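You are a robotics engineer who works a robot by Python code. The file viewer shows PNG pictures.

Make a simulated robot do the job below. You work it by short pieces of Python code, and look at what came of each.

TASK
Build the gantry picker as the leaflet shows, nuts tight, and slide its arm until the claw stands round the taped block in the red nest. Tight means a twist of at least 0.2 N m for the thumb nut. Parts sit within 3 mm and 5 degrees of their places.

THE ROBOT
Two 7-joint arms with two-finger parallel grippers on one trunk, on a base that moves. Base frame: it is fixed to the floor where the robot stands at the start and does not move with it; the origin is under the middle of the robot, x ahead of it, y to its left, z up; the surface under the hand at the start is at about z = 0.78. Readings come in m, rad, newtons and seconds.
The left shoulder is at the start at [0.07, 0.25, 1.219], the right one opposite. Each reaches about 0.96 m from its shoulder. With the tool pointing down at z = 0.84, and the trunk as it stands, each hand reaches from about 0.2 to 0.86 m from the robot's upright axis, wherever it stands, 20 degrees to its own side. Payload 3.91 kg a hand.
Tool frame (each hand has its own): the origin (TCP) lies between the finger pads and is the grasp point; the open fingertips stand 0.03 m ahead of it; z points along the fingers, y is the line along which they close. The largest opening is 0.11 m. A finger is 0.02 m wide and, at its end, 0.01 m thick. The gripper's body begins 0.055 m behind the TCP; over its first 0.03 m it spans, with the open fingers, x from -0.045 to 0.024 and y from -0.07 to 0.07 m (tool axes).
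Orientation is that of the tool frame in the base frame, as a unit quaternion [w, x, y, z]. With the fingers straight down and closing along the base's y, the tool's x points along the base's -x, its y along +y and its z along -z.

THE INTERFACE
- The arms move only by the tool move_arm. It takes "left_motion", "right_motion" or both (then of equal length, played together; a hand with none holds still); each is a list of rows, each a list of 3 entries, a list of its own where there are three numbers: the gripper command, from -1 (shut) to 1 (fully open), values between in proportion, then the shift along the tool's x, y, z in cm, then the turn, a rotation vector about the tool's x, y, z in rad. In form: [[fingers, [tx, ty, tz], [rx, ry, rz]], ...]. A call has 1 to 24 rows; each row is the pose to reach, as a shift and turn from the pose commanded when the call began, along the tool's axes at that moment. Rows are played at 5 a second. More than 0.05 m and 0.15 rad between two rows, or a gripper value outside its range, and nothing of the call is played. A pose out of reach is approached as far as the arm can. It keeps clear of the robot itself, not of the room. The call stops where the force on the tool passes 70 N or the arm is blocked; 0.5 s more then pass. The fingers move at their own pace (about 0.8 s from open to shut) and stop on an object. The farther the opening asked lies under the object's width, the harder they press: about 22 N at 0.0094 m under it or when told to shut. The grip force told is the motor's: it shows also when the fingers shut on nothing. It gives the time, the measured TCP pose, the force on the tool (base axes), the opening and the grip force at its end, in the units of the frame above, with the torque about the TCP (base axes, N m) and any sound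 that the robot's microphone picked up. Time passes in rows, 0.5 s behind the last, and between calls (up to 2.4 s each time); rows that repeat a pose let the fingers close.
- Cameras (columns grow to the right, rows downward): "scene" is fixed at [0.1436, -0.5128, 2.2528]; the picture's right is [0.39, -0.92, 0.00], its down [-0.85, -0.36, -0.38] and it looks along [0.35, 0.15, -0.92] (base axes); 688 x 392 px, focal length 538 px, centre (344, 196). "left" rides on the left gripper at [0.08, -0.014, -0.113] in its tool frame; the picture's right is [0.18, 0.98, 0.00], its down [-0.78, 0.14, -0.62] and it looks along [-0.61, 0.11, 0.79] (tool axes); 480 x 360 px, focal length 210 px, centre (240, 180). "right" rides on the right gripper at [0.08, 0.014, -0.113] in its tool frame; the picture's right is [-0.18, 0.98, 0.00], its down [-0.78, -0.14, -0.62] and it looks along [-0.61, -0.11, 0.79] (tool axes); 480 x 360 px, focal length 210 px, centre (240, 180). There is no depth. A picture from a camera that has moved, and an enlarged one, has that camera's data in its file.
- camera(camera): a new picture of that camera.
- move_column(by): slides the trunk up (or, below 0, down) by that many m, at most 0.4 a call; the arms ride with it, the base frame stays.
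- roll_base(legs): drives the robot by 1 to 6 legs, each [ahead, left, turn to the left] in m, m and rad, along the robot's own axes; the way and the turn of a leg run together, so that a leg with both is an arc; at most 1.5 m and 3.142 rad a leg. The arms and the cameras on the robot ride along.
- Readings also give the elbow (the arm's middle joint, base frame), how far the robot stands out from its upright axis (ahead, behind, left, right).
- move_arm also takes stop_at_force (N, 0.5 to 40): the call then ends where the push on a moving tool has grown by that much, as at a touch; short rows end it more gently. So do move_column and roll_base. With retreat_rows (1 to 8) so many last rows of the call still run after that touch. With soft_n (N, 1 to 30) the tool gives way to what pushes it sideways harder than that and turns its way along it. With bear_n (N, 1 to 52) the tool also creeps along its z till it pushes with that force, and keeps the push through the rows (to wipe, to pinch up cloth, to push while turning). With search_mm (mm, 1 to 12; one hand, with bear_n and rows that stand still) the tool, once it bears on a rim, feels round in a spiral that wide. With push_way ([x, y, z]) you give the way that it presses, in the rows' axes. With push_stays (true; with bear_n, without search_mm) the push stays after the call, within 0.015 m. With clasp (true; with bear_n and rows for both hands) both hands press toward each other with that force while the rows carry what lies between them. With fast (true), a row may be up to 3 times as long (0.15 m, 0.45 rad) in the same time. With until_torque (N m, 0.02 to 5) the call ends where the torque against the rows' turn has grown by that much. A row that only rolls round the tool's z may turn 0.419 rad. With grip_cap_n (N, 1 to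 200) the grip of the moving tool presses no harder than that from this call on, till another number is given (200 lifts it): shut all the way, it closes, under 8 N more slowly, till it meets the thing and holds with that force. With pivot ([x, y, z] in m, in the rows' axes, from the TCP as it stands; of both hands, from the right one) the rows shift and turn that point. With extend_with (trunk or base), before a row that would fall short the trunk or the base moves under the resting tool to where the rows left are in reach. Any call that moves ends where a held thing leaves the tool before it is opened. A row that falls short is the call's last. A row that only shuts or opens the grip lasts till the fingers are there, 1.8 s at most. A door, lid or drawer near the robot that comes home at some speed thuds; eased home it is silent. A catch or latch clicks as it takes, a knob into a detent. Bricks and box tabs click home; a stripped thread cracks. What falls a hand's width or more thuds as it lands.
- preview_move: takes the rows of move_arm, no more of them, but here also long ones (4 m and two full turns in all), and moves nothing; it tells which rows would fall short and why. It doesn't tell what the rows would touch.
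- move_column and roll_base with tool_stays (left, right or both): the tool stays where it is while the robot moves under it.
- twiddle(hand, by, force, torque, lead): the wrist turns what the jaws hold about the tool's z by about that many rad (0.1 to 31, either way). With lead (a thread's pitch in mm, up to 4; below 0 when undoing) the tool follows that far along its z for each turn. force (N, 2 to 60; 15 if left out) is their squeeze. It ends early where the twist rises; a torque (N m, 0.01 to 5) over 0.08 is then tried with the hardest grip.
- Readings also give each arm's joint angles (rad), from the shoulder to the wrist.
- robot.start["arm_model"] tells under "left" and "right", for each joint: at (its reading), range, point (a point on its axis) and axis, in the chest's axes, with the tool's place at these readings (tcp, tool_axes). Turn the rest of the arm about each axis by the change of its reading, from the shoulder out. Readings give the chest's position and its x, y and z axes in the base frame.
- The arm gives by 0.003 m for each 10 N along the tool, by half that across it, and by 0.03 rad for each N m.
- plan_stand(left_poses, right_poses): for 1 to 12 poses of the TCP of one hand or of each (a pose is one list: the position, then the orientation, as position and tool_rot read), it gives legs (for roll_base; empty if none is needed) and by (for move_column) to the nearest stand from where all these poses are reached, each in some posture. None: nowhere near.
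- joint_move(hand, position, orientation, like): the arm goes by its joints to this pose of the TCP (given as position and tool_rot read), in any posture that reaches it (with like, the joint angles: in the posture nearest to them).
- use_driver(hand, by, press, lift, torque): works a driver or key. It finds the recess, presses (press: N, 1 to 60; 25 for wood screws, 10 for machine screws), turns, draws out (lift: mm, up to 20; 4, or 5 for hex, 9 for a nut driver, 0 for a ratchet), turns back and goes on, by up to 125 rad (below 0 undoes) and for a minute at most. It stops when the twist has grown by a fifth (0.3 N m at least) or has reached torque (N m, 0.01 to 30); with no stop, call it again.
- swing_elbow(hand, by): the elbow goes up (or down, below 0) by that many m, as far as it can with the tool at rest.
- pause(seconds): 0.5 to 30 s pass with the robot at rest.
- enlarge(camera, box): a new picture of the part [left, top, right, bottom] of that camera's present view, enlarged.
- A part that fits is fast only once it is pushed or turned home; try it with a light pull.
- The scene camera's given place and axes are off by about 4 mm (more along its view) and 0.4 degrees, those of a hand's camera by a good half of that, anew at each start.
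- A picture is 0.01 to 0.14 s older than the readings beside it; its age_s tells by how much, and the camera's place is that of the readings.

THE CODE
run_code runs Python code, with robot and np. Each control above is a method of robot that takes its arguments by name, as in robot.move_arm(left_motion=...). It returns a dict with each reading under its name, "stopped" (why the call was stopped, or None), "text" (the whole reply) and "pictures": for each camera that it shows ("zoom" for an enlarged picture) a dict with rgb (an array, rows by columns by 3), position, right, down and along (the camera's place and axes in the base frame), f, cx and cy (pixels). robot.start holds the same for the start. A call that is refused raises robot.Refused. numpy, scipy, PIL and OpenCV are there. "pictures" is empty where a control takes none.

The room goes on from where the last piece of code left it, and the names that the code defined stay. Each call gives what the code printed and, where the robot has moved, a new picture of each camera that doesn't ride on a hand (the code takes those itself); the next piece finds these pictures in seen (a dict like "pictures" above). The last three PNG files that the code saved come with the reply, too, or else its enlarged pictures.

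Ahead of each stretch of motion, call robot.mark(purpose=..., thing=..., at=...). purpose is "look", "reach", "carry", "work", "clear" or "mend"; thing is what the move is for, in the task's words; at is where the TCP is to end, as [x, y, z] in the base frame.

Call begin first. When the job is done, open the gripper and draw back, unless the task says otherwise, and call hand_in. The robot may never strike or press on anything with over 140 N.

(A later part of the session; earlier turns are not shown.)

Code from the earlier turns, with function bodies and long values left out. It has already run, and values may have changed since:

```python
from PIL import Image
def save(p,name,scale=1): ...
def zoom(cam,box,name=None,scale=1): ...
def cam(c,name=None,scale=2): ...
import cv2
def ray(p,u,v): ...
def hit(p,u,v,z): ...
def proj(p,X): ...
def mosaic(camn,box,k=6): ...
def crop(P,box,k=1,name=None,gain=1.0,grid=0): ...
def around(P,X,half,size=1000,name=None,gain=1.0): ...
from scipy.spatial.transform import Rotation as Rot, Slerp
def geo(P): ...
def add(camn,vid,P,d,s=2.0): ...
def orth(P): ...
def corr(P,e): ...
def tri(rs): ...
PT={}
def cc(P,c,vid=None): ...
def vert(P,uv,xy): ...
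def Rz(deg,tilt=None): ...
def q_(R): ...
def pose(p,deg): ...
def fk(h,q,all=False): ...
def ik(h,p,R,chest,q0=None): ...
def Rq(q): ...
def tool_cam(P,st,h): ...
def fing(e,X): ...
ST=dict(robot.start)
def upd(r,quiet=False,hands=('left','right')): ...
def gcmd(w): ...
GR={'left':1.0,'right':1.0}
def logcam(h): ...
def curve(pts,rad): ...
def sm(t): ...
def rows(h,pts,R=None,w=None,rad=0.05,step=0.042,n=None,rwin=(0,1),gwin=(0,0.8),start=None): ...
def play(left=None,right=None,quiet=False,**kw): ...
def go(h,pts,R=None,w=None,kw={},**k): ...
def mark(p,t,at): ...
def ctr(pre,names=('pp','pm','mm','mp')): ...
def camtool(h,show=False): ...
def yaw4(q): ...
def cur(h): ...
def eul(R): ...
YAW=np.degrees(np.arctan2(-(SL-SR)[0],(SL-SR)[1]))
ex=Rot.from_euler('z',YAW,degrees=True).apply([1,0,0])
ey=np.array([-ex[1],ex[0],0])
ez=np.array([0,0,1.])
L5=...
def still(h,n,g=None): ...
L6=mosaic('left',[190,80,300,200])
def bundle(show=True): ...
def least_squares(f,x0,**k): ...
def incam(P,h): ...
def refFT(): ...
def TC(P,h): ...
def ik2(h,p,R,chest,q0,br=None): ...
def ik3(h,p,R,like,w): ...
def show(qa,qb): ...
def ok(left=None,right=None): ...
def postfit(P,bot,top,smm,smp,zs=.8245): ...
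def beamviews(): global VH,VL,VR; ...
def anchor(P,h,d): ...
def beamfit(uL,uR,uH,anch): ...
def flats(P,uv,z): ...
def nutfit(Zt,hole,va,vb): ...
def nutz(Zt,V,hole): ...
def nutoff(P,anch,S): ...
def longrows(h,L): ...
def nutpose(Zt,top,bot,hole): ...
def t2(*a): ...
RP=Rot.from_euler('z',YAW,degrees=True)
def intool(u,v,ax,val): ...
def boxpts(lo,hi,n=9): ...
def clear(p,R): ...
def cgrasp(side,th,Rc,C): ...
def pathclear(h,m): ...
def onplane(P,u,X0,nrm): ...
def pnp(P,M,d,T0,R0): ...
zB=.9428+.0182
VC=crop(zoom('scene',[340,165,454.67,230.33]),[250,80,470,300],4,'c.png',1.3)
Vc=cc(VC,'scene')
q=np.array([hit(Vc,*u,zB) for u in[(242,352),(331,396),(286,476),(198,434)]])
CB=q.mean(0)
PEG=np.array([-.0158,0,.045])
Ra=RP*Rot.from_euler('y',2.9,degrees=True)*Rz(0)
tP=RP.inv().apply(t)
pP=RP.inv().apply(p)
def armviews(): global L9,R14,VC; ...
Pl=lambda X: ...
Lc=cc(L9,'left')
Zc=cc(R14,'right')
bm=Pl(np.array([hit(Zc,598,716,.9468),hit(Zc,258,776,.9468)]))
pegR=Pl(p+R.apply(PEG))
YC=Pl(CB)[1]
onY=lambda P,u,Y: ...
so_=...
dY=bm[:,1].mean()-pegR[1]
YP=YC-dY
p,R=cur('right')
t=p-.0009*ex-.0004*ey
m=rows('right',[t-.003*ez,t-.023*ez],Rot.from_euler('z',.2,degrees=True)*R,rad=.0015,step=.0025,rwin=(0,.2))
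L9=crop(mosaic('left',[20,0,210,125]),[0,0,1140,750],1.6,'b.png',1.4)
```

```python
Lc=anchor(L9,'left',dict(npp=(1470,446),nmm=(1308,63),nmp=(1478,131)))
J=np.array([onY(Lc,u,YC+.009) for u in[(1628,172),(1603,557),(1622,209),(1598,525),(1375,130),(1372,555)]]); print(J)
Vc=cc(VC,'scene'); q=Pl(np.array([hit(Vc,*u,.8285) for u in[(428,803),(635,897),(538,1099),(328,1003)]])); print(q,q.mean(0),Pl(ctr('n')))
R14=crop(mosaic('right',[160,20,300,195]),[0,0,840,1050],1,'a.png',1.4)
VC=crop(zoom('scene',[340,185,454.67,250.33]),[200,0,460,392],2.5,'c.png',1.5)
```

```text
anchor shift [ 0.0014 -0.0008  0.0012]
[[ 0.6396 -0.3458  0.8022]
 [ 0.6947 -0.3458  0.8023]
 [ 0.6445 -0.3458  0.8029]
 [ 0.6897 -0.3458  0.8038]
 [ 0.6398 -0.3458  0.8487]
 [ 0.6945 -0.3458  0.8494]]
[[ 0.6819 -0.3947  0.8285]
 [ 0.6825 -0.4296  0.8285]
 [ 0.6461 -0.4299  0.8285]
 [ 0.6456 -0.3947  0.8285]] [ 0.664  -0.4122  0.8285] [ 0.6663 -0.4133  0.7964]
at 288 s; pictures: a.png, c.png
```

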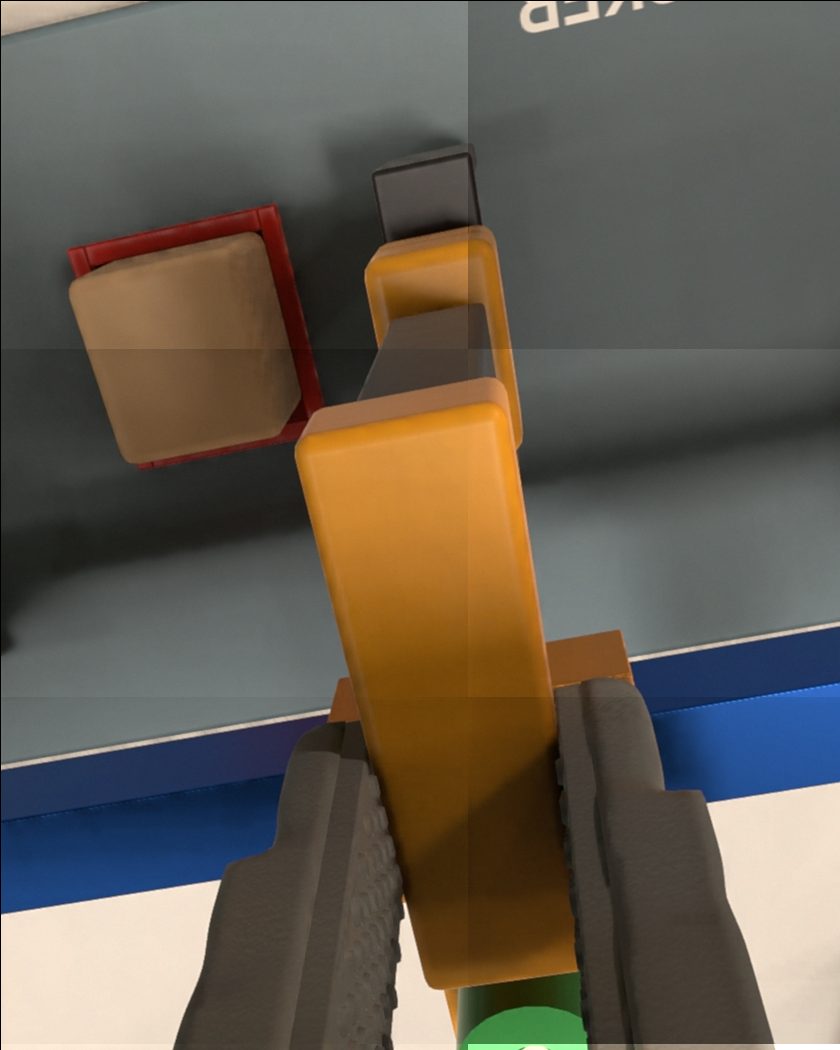

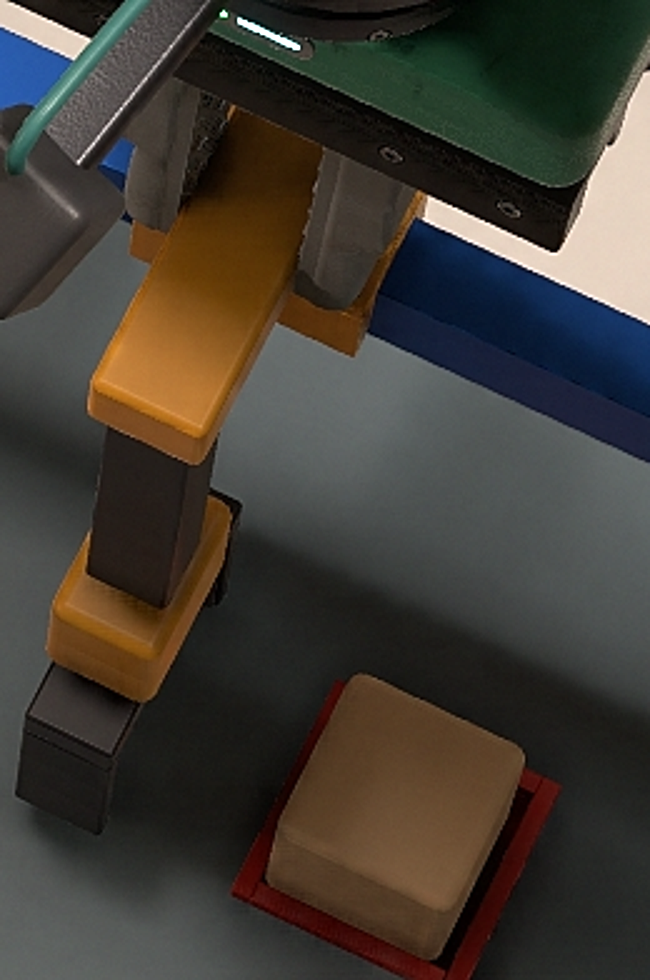

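```python
p,R=cur('right'); t=p-.001*ex-.058*ey+.0003*ez; mark('work','arm',t)
m=rows('right',[p-.001*ex-.012*ey+.0003*ez,t],rad=.005,step=.005); ok(right=m)
play(right=m,stop_at_force=6); logcam('left'); print(Pl(cur('right')[0]),Pl(p),eul(cur('right')[1]))
R14=crop(mosaic('right',[160,20,300,195]),[0,0,840,1050],1.3,'a.png',1.4)
L9=crop(mosaic('left',[20,0,210,125]),[0,0,1140,750],1.6,'b.png',1.4)
VC=crop(zoom('scene',[350,192,464.67,257.33]),[200,0,460,392],3,'c.png',1.5)
```

```text
t 292.5 stopped: None
  right [0.6709, -0.462, 0.9927] [-0.1   2.75 -4.36] F [-0.6, 0.6, 0.9] T [0.07, 0.04, 0.01] w 0.0211 g 21.6
   ["right joints allow a turn about the tool's z of: [1.571, -4.363]"]
[ 0.7019 -0.4132  0.9943] [ 0.7025 -0.3539  0.9929] [-0.12  2.82 -4.39]
at 293 s; pictures: scene, a.png, b.png, c.png
```

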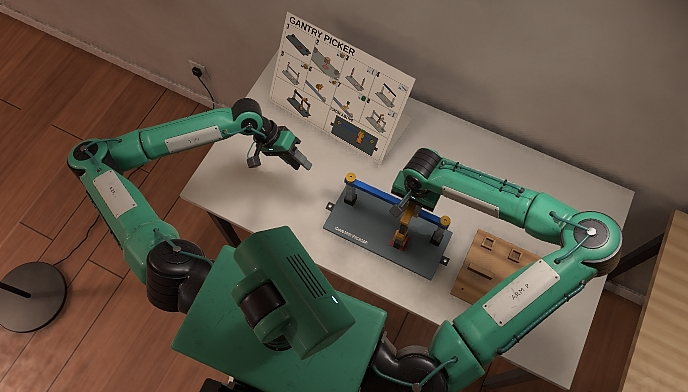

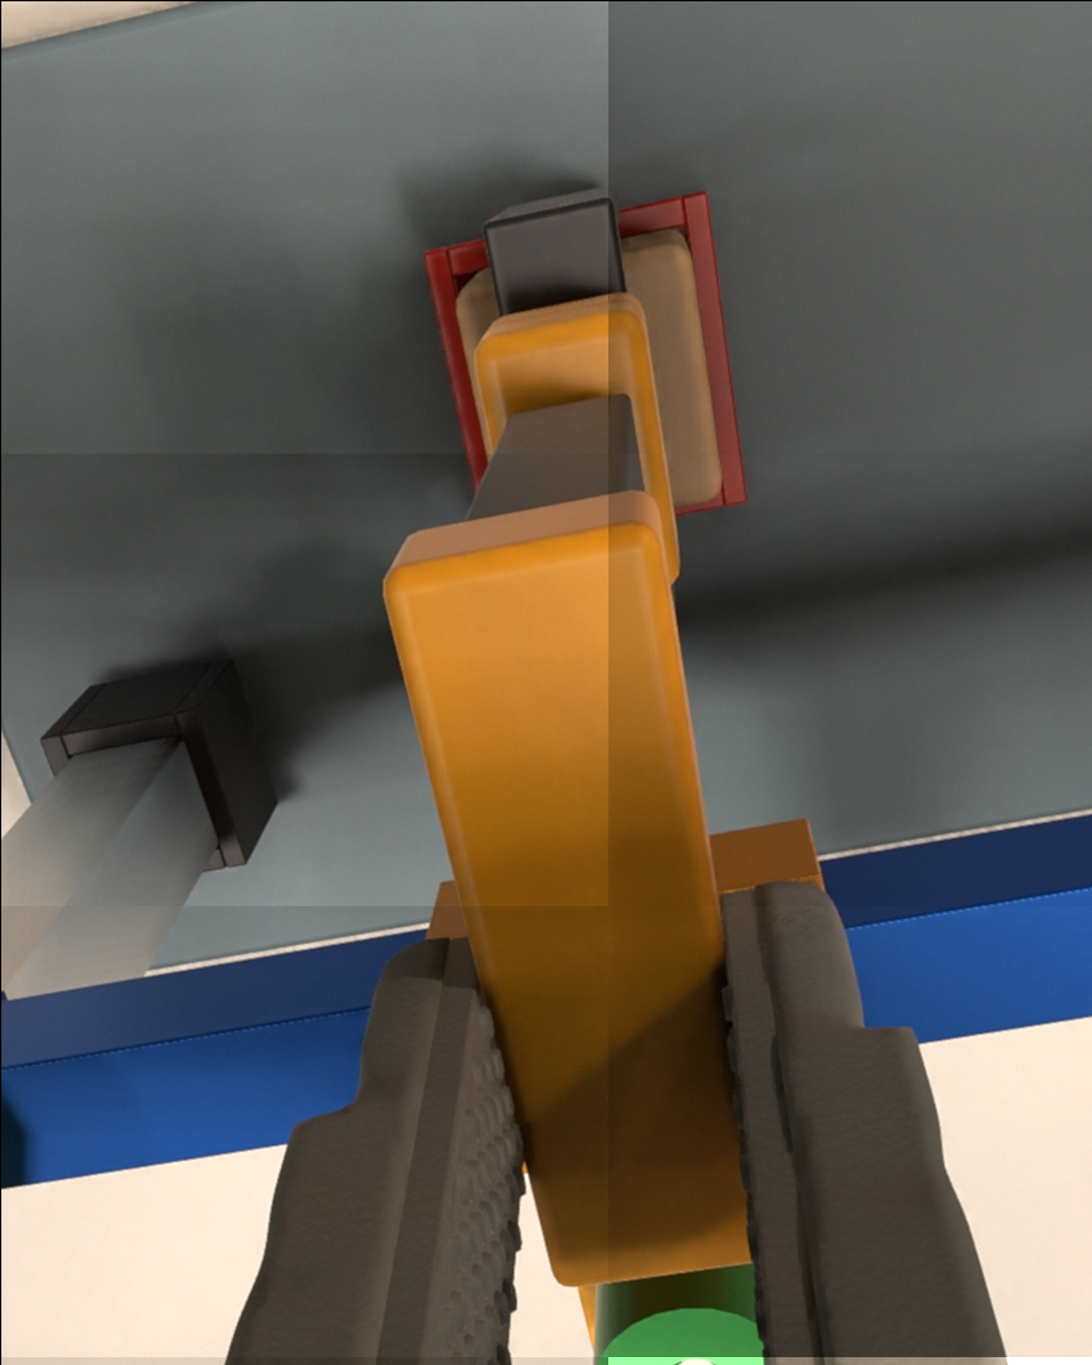

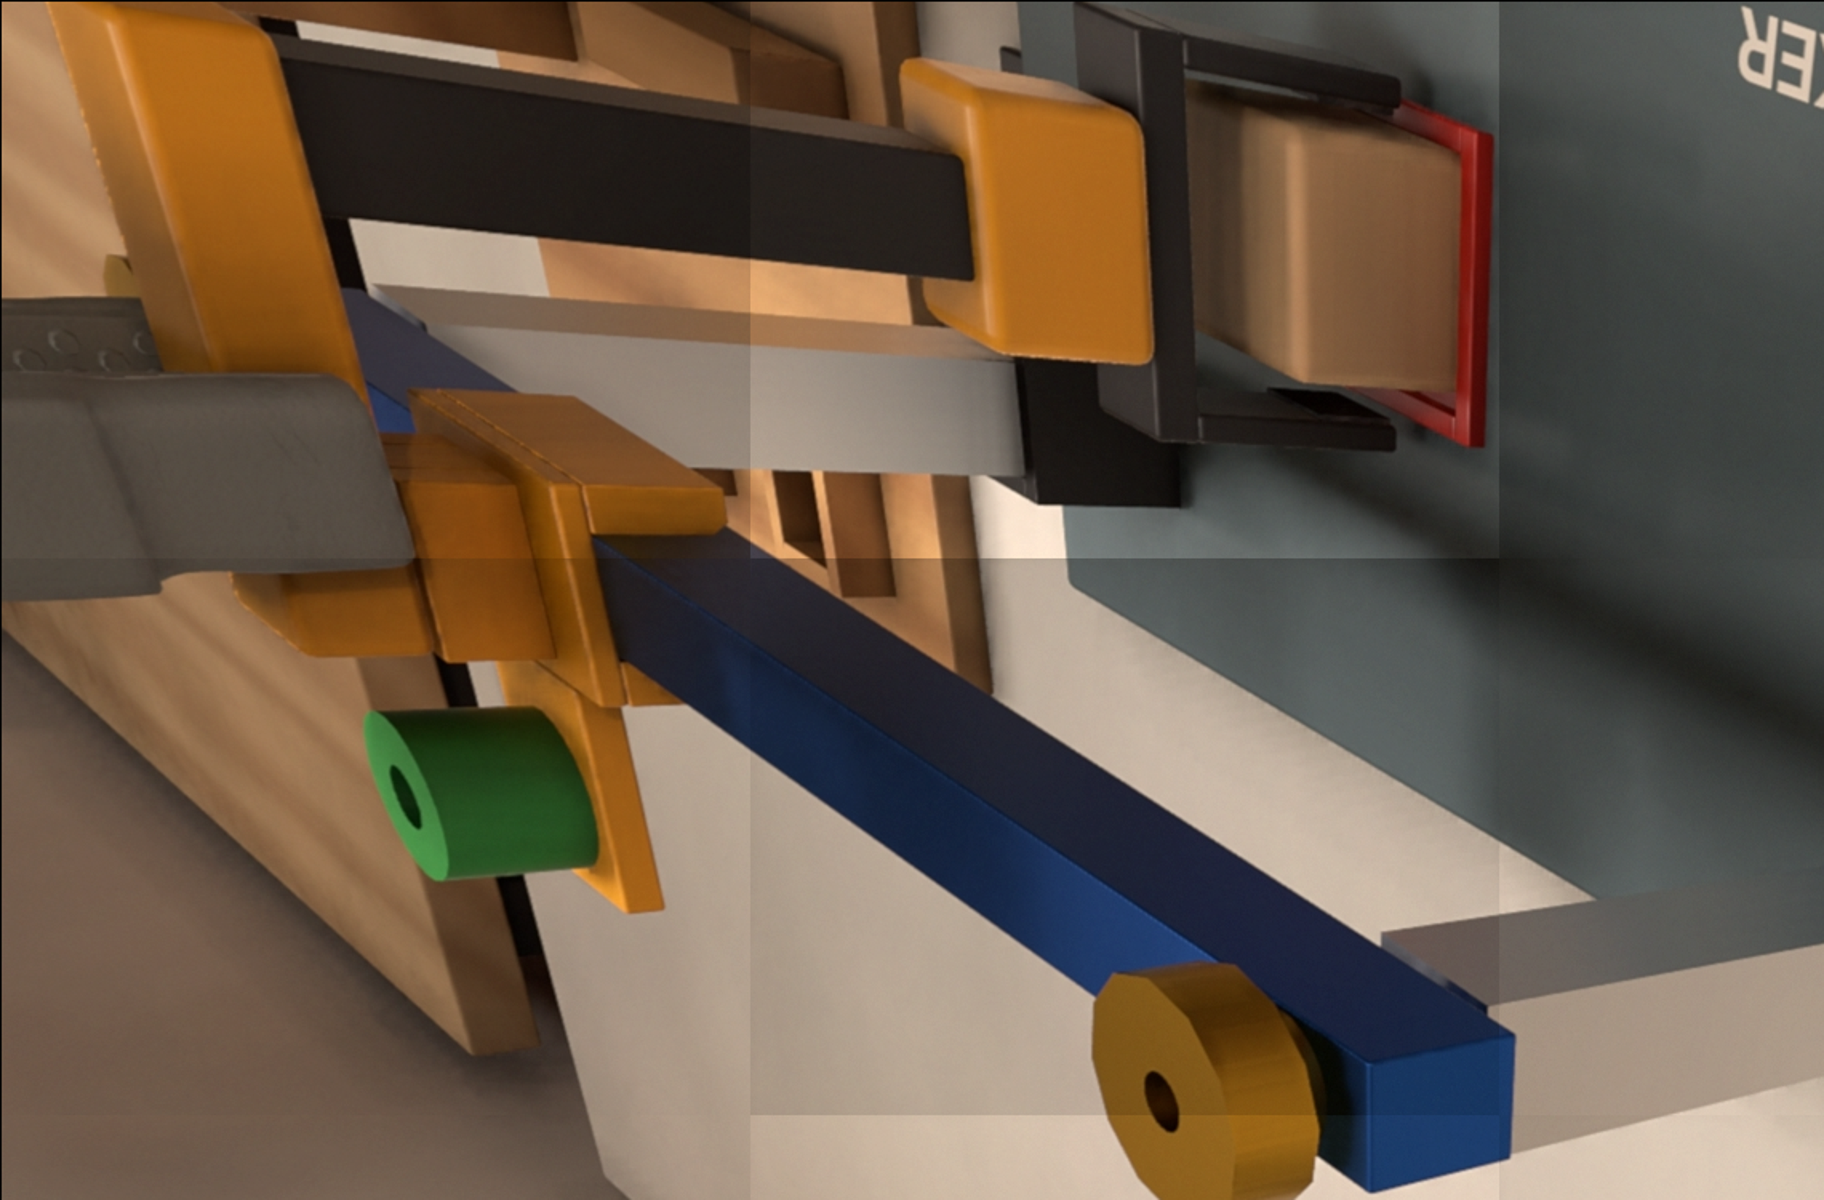

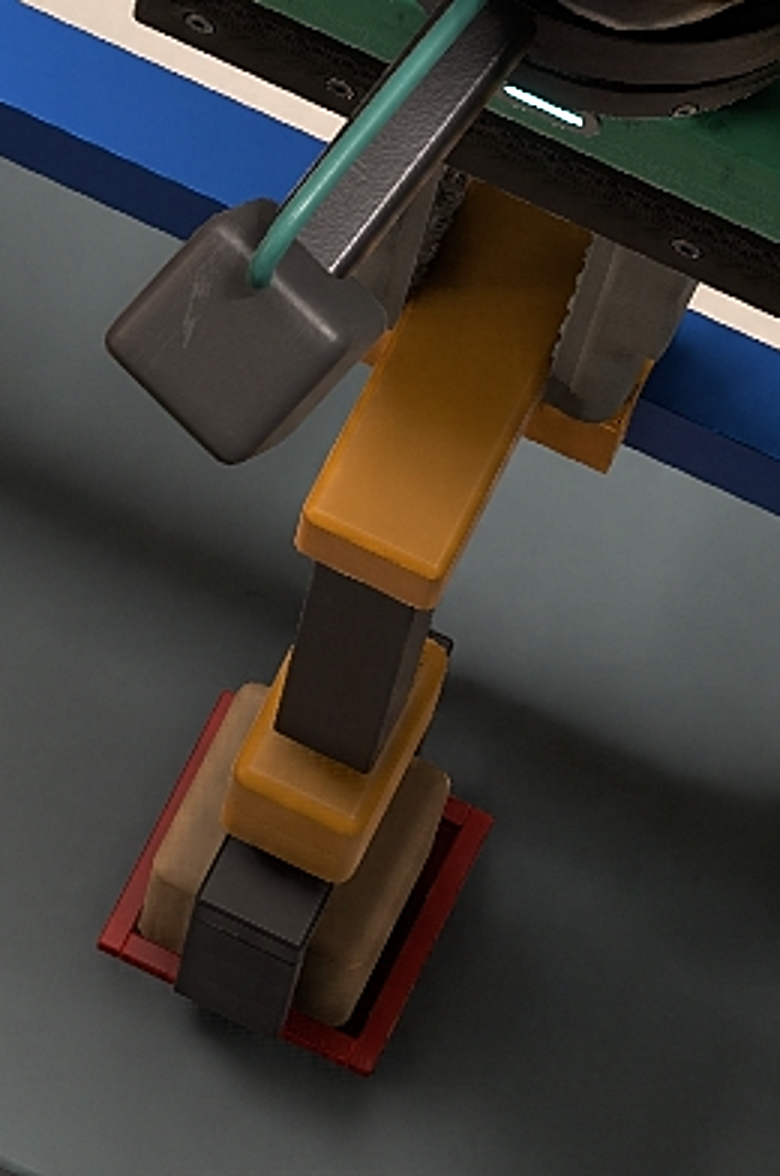

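```python
Vc=cc(VC,'scene'); print('scene: nest',Pl(np.array([hit(Vc,97,945,.7964),hit(Vc,373,1072,.7964)])).mean(0),'foot',Pl(np.array([hit(Vc,173,990,.8025),hit(Vc,281,1041,.8025)])).mean(0),'jawtop',Pl(np.array([hit(Vc,194,901,.849),hit(Vc,302,951,.849)])).mean(0),'carriage',Pl(hit(Vc,607,473,.9248))+[0,.0217,0])
Zc=cc(R14,'right'); print('hand: nest',Pl(np.array([hit(Zc,424,253,.7964),hit(Zc,707,191,.7964)])).mean(0),'jawtop',Pl(np.array([hit(Zc,484,224,.849),hit(Zc,613,195,.849)])).mean(0),'carriage',Pl(np.array([hit(Zc,441,883,.9248),hit(Zc,808,819,.9248)])).mean(0))
```

```text
scene: nest [ 0.6427 -0.4136  0.7964] foot [ 0.6391 -0.4133  0.8025] jawtop [ 0.6387 -0.4129  0.849 ] carriage [ 0.7002 -0.4134  0.9248]
hand: nest [ 0.643  -0.4138  0.7964] jawtop [ 0.639  -0.4131  0.849 ] carriage [ 0.7006 -0.4136  0.9248]
at 293 s; pictures: none, as the robot has not moved
```

```python
p,R=cur('right'); t=np.array([0.61,-0.66,1.10]); g1=gcmd(.027); GR['right']=gcmd(.045)
m=rows('right',[[p[0],p[1],1.085],t],Rz(YAW),0.08,rad=.05,rwin=(.3,1),gwin=(.2,.9)); ok(right=m)
mark('clear','arm',t); play(right=[[g1,[0,0,0],[0,0,0]],[gcmd(.045),[0,0,0],[0,0,0]]]+m); logcam('left')
L9=crop(mosaic('left',[20,0,260,135]),[0,0,1440,810],1.2,'b.png',1.4)
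MF=crop(mosaic('scene',[320,165,460,285]),[0,0,840,720],2,'a.png',1.4)
```

```text
t 295.8 stopped: None
  right [0.6105, -0.6619, 1.0981] [-0.12  0.23 -4.01] F [0.3, 0.3, 0.1] T [0.01, -0.01, 0.01] w 0.0801 g 0.1
   ["right joints allow a turn about the tool's z of: [1.92, -4.014]"]
at 296 s; pictures: scene, b.png, a.png
```

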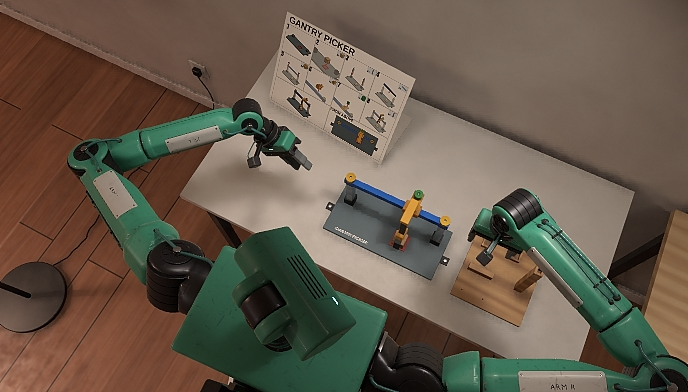

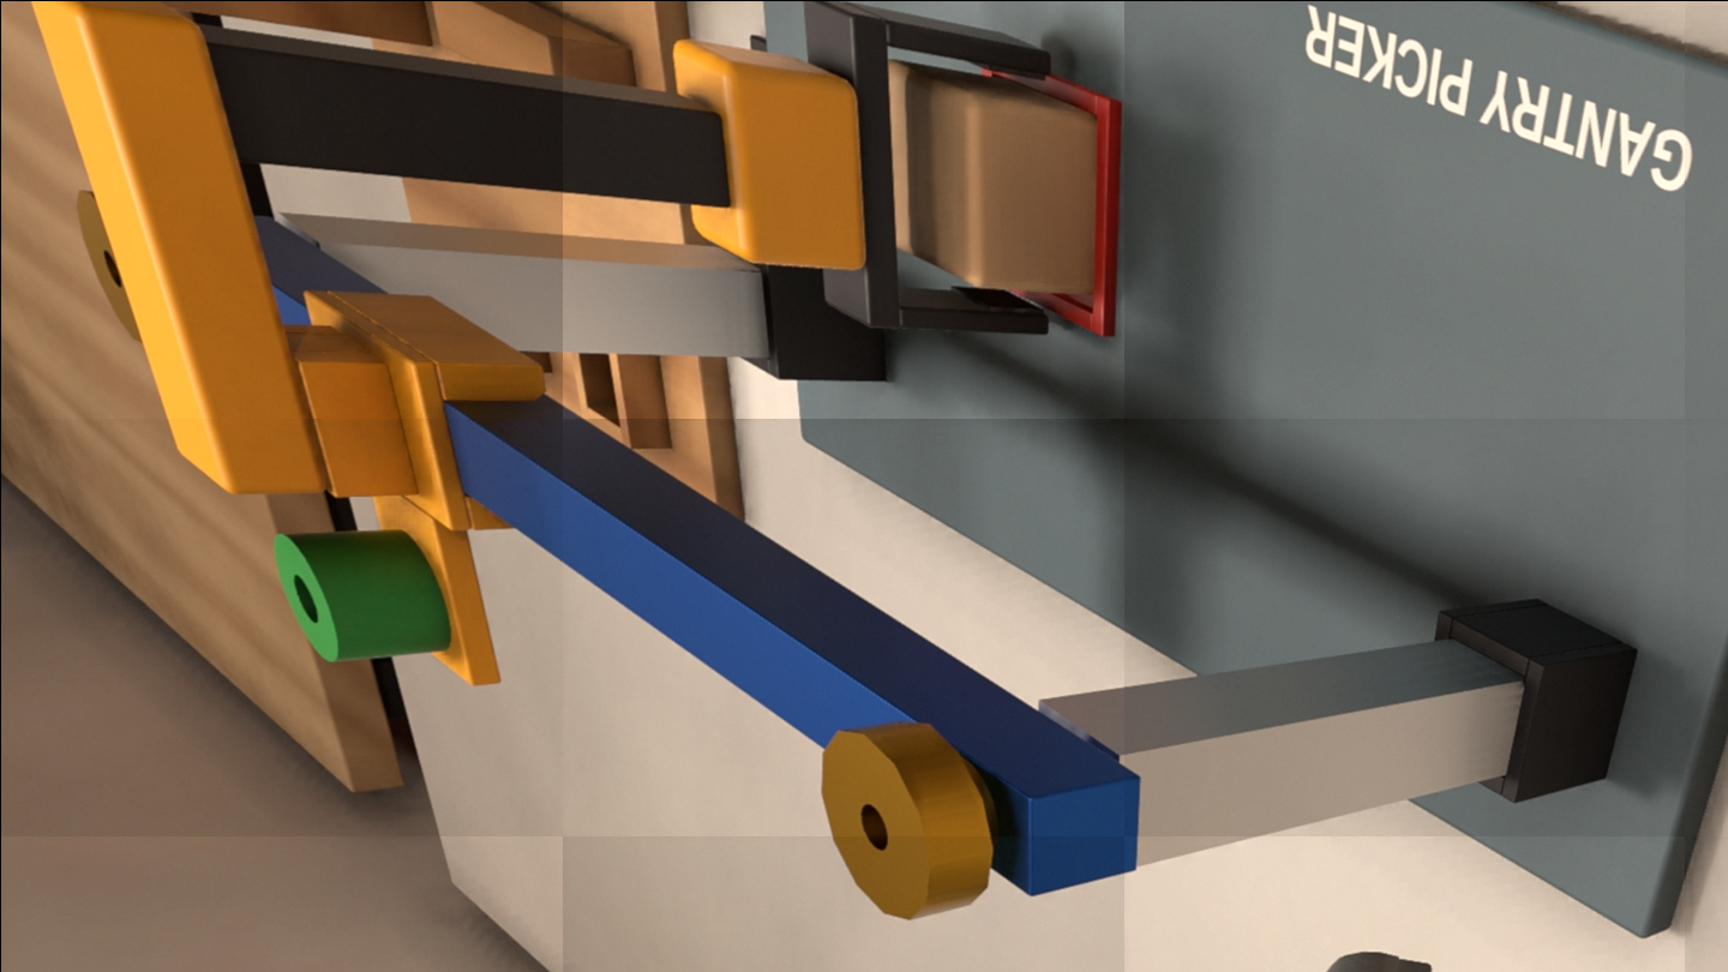

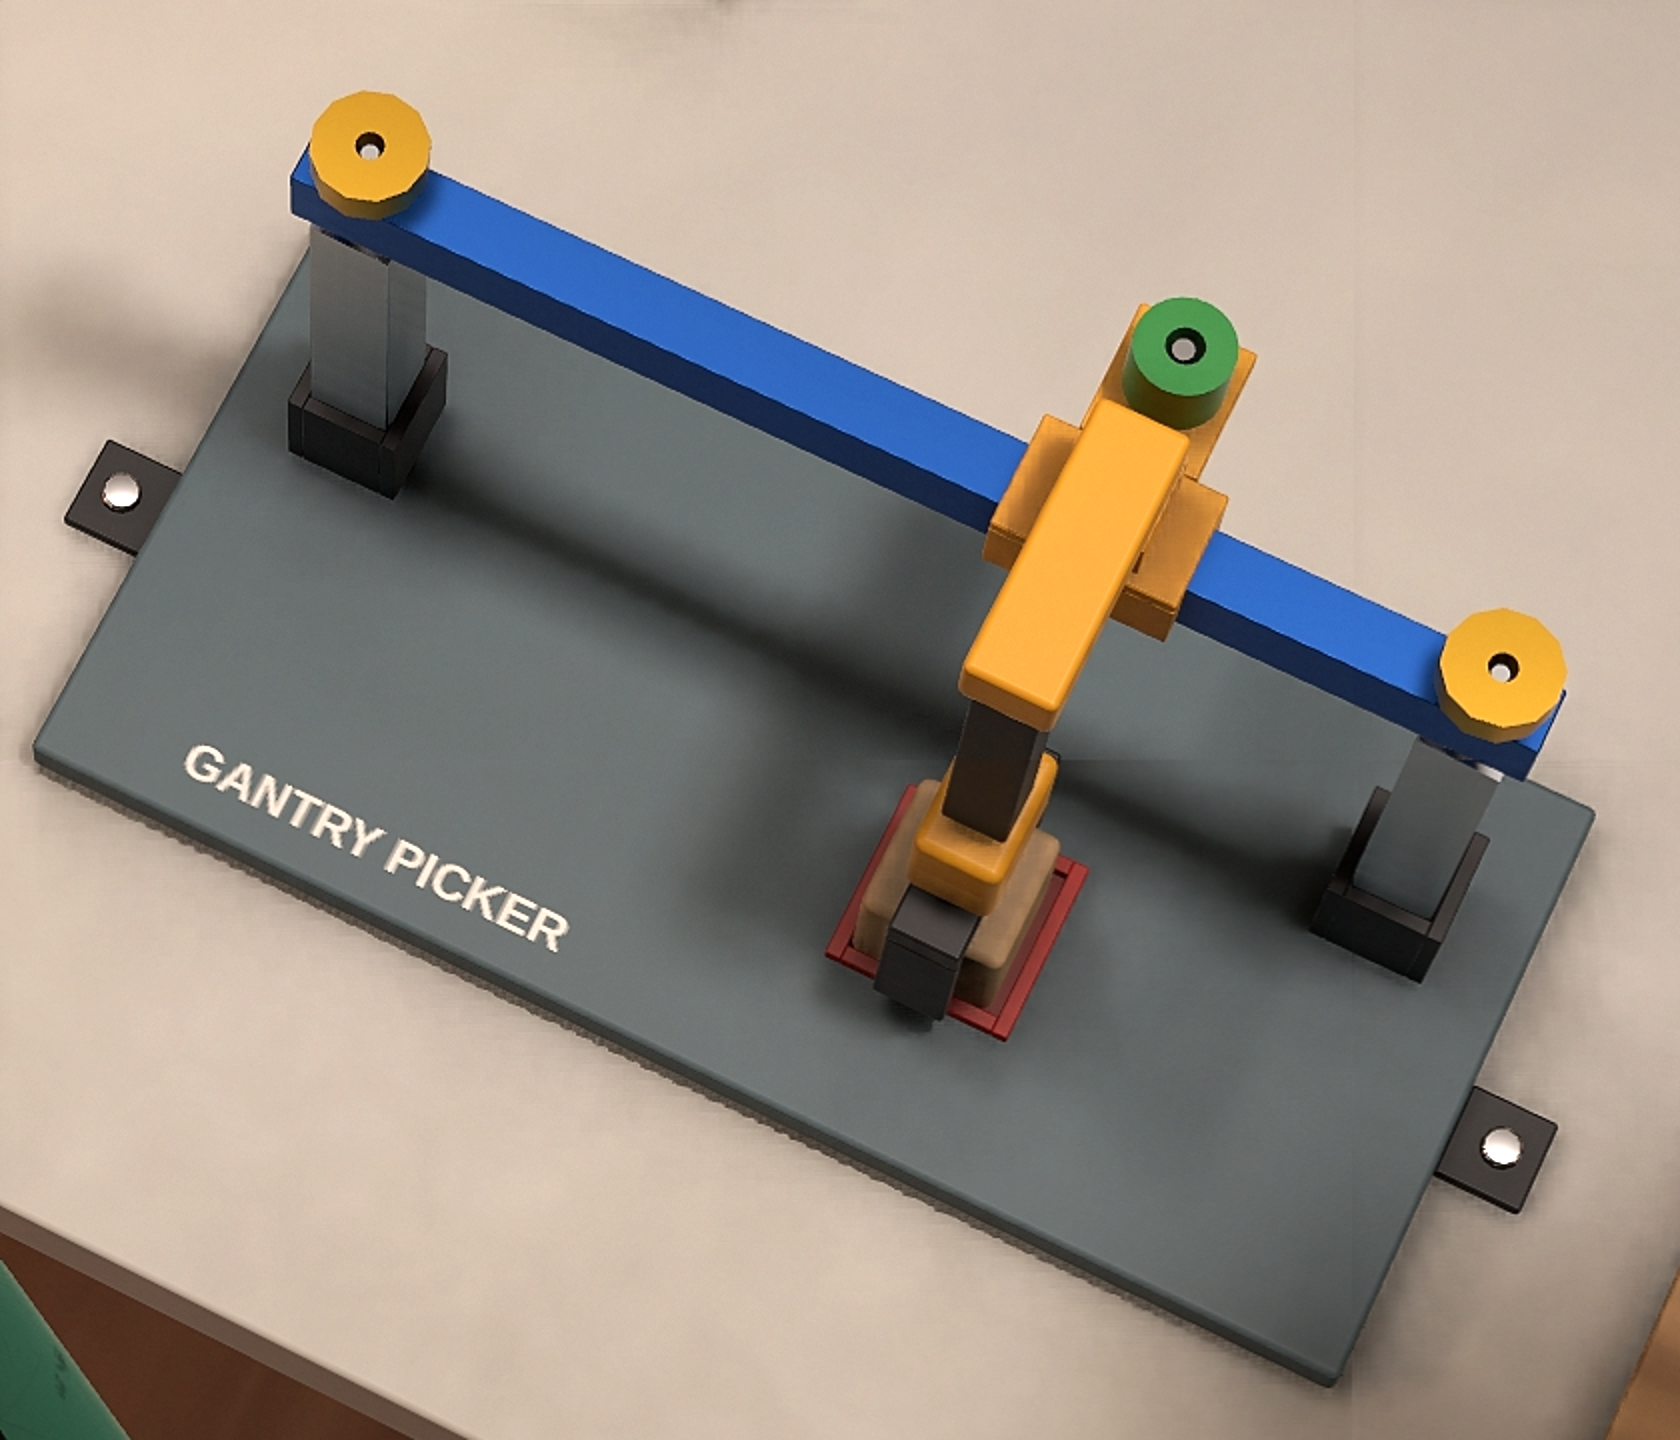

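```python
Fc_=cc(MF,'scene')
print('nuts',Pl(hit(Fc_,370,146,.958)),Pl(hit(Fc_,1503,667,.958)),'sockets',Pl(ctr('sL')),Pl(ctr('sR')))
print('green',Pl(hit(Fc_,1186,346,.9668)),'foot',Pl(np.array([hit(Fc_,874,987,.8025),hit(Fc_,946,1021,.8025)])).mean(0))
def redmask(P):
    a=P['rgb'].astype(np.float32)+1; return np.clip((a[...,0]/a.sum(2)-0.55)/0.15,0,1)
def edges(P):
    m=redmask(P); out={}
    # outer left/right edges and top edge, sub-pixel
    L=[];R_=[];T=[]
    for v in range(215,300): r=m[v,100:152]; L.append(152-r.sum())
    for v in range(275,335): 
        u0=int(505-(v-275)*0.27); r=m[v,u0:560]; R_.append(u0+r.sum())
    for u in range(200,460): 
        v0=int(207+(u-200)*0.18); r=m[150:v0,u]; T.append(v0-r.sum())
    return np.mean(L),np.mean(R_),np.mean(T)
print(edges(L5),edges(L6))
for P in (L5,L6):
    print(P['position'])
g=lambda P:cv2.cvtColor(P['rgb'],cv2.COLOR_RGB2GRAY).astype(np.float32)
for nm,box in(('block',(560,690,130,460)),):
    mk=np.zeros(g(L5).shape,np.uint8); mk[box[0]:box[1],box[2]:box[3]]=1
    print(nm,cv2.findTransformECC(g(L5),g(L6),np.eye(2,3,dtype=np.float32),cv2.MOTION_TRANSLATION,(3,100,1e-6),mk,3))
Q=cc(L5,'left'); X=np.array([hit(Q,135,257,.7964),hit(Q,508,305,.7964),hit(Q,330,212,.7964)])
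for ax in (ex,ey,ez): print((proj(Q,X-.001*ax)-proj(Q,X)).round(2).tolist())
Image.fromarray(np.hstack([crop(L5,[100,150,560,420],2,None,1.8)['rgb'],crop(L6,[100,150,560,420],2,None,1.8)['rgb']])).save('a.png')
```

```text
nuts [ 0.7139 -0.2337  0.958 ] [ 0.7139 -0.5032  0.958 ] sockets [ 0.7145 -0.2334  0.8244] [ 0.7144 -0.5034  0.8244]
green [ 0.7473 -0.4137  0.9668] foot [ 0.6383 -0.4133  0.8025]
(np.float32(133.8283), np.float32(509.1634), np.float32(214.99191)) (np.float32(134.36386), np.float32(507.68213), np.float32(216.9234))
[ 0.5544 -0.4674  0.9448]
[ 0.5548 -0.4663  0.9457]
block (0.998194636783821, array([[ 1.    ,  0.    , -0.1991],
       [ 0.    ,  1.    ,  0.0903]], dtype=float32))
[[0.83, -7.74], [2.25, -7.37], [1.64, -8.11]]
[[-8.18, -1.43], [-7.74, -1.37], [-8.24, -1.5]]
[[0.89, -3.26], [-0.99, -3.42], [-0.11, -3.1]]
at 296 s; pictures: a.png
```

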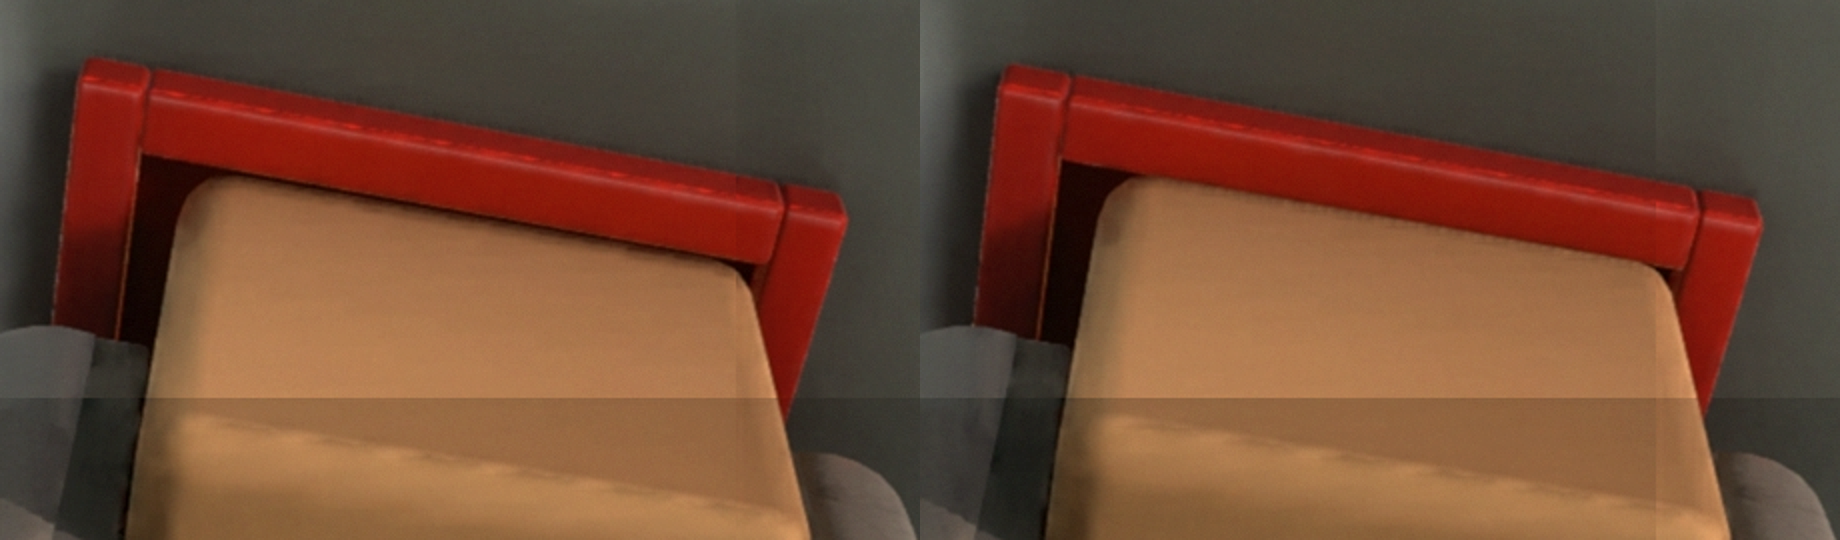

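```python
YN=-.4134; XN=.6663
OB=[([.70,-.52,.92],[.728,-.217,.959]),([.699,-.519,.79],[.729,-.488,.93]),([.654,YN-.011,.96],[.726,YN+.011,.976]),([.657,YN-.008,.87],[.675,YN+.008,.965]),([.648,YN-.011,.849],[.684,YN+.011,.878]),([.638,YN-.009,.80],[.695,YN+.009,.85]),([.45,-1,.7],[1,.2,.7935])]
def handpts(w):
    f=[boxpts([-.01,s*w/2,-.055],[.01,s*(w/2+.01),.0295],12) for s in(1,-1)]
    return np.vstack([boxpts([-.025,-.06,-.092],[.025,.06,-.055]),boxpts([-.046,-.017,-.092],[0,.017,-.055]),boxpts([.068,-.004,-.145],[.112,.036,-.10])]+f+[np.array([[r*np.cos(a),r*np.sin(a),z] for a in np.linspace(0,6.28,24)]) for r,z in[(.038,-.095),(.038,-.12),(.055,-.195)]])
Rb=RP*Rot.from_euler('y',-45,degrees=True)*Rz(0); zt_=Rb.apply([0,0,1])
pgrip=RP.apply([XN+.004,YN+.001,.8105])-.0295*zt_; ptop=RP.apply([XN+.004,YN,.8375])-.0295*zt_
for p_,w in((pgrip,.036),(ptop,.026)):
    HAND=handpts(w); print(p_,clear(p_,Rb)); HAND=HAND[HAND[:,2]<-.0549]; HAND=HAND[(HAND[:,2]<-.056)|(np.abs(HAND[:,0])>.011)]; print(' body',clear(p_,Rb))
HAND=handpts(.052); pre=pgrip-.055*zt_
m=rows('right',[pgrip-.12*zt_,pre],Rb,.052,rad=.05,rwin=(0,.7)); print(len(m),pathclear('right',m),robot.preview_move(right_motion=m)['text'])
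print(robot.preview_move(right_motion=longrows('right',[(pgrip-.12*zt_,Rb),(pgrip,Rb),(ptop,Rb)]))['text'])
```

```text
[ 0.6181 -0.458   0.8314] 0.006809494477967751
 body 0.013923611075681852
[ 0.6181 -0.459   0.8584] 0.0019999999999998352
 body 0.013923611075681852
11 [0.122 0.103 0.082 0.074 0.05  0.039 0.05  0.048 0.03  0.019 0.017] right hand would fall short: row 4, 5, 6, 7, 8, 9, 10, 11 (row 4: joint 4 at its end (1 is at the shoulder); short by 0.03 m and 0.105 rad; another posture of the arm reaches the last pose; with extend_with the robot looks for a place from which the rows are in reach)
right hand would fall short: row 1, 2 (row 1: joint 4 at its end (1 is at the shoulder); short by 0.185 m and 0.524 rad; another posture of the arm reaches the last pose; with extend_with the robot looks for a place from which the rows are in reach)
at 296 s; pictures: scene
```

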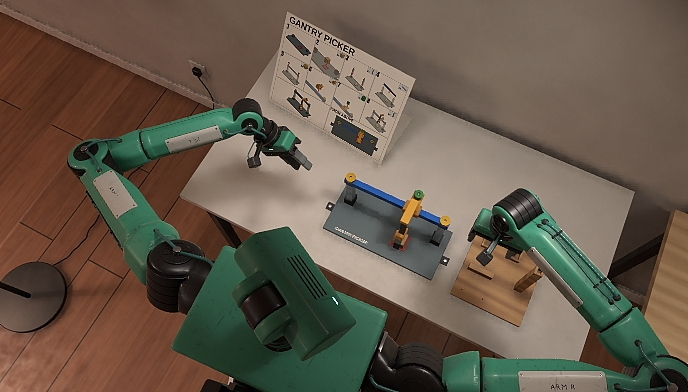

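```python
pre=pgrip-.042*ex+.012*ez
for via,rw in(([0.585,-0.52,0.91],(.3,1)),([0.59,-0.53,0.89],(.45,1))):
    m=rows('right',[via,pre],Rb,.052,rad=.06,rwin=rw); tx=robot.preview_move(right_motion=m)['text']; print(len(m),pathclear('right',m),tx)
    if tx.startswith('every'): break
print(robot.preview_move(right_motion=m+longrows('right',[(pgrip,Rb),(ptop,Rb),(ptop-.04*ex,Rb)]))['text'])
```

```text
11 [0.121 0.098 0.069 0.053 0.052 0.038 0.02  0.008 0.001 0.014 0.016] every row is in reach
every row is in reach
at 296 s; pictures: scene
```

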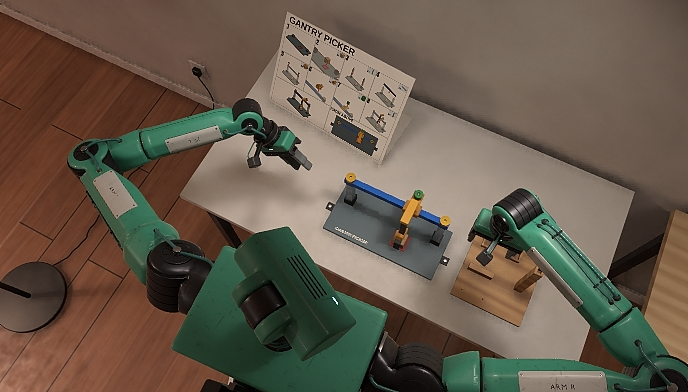

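```python
pre=pgrip-.062*ex+.012*ez
m=rows('right',[[0.575,-0.53,0.90],pre],Rb,.052,rad=.06,rwin=(.3,1),gwin=(0,.6),step=.036); c=pathclear('right',m); print(c); ok(right=m); assert c.min()>.014
mark('mend','taped block',pgrip); play(right=m); logcam('left'); print(Pl(cur('right')[0]),Pl(pre),np.degrees((cur('right')[1]*Rb.inv()).as_rotvec()),ST['right_joint angles'],ST['right_elbow'])
R15=crop(mosaic('right',[170,95,310,215]),[0,0,840,720],1.5,'a.png',1.4)
```

```text
[0.124 0.107 0.081 0.062 0.056 0.058 0.043 0.033 0.02  0.015 0.02  0.024 0.022]
t 298.8 stopped: None
  right [0.557, -0.4502, 0.8418] [  0.17 -45.22  -4.3 ] F [0.0, 0.0, -0.5] T [0.02, 0.02, -0.02] w 0.0533 g 0.0
   ["right joints allow a turn about the tool's z of: [2.618, -5.76]"]
[ 0.5888 -0.4087  0.842 ] [ 0.5874 -0.4124  0.8434] [ 0.1184 -0.1174 -0.119 ] [1.309, 0.375, -2.278, 2.354, 0.208, -1.78, 2.321] [0.616, -0.7254, 1.1104]
at 299 s; pictures: scene, a.png
```

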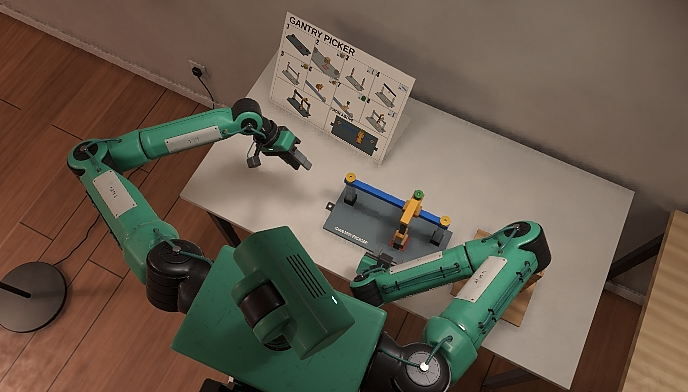

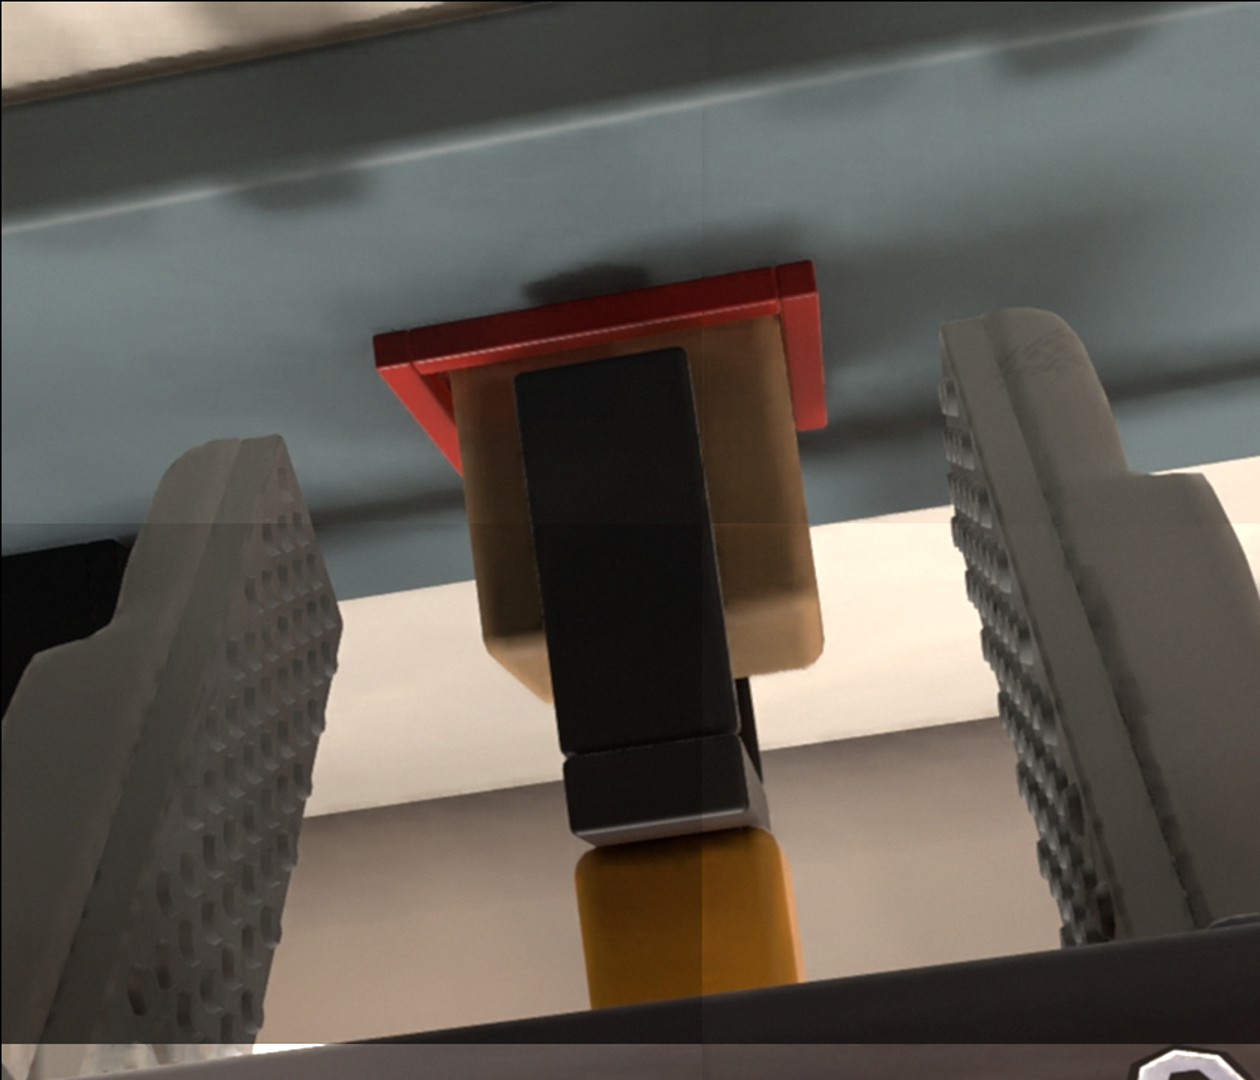

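```python
Zc=cc(R15,'right'); onX=lambda P,u,X:Pl(onplane(P,u,RP.apply([X,0,0]),RP.apply([1,0,0])))
nn=np.array([onX(Zc,u,.643) for u in[(377,370),(818,291)]]); bb=np.array([onX(Zc,u,.649) for u in[(452,372),(778,318)]]); print(nn,bb,nn.mean(0),bb.mean(0))
t=RP.apply([XN+.003,bb[:,1].mean(),.8115+nn[:,2].mean()-.7964])-.0295*zt_
m=rows('right',[t-.04*ex+.006*ez,t],Rb,.048,rad=.015,step=.012); ok(right=m)
play(right=m,stop_at_force=3); logcam('left'); print(Pl(cur('right')[0]),Pl(t))
R15=crop(mosaic('right',[170,95,310,215]),[0,0,840,720],1.5,'a.png',1.4)
L9=crop(mosaic('left',[60,0,210,70]),[0,0,900,420],1.3,'b.png',1.4)
```

```text
[[ 0.643  -0.4364  0.7953]
 [ 0.643  -0.3894  0.7949]] [[ 0.649  -0.4296  0.7947]
 [ 0.649  -0.3939  0.7949]] [ 0.643  -0.4129  0.7951] [ 0.649  -0.4117  0.7948]
t 301.7 stopped: None
  right [0.6197, -0.4573, 0.8331] [ -0.05 -45.07  -4.08] F [0.0, 0.4, -0.1] T [0.04, 0.0, 0.03] w 0.0472 g 0.1
   ["right joints allow a turn about the tool's z of: [2.618, -5.585]"]
[ 0.6516 -0.4122  0.8335] [ 0.6484 -0.4117  0.8311]
at 302 s; pictures: scene, a.png, b.png
```

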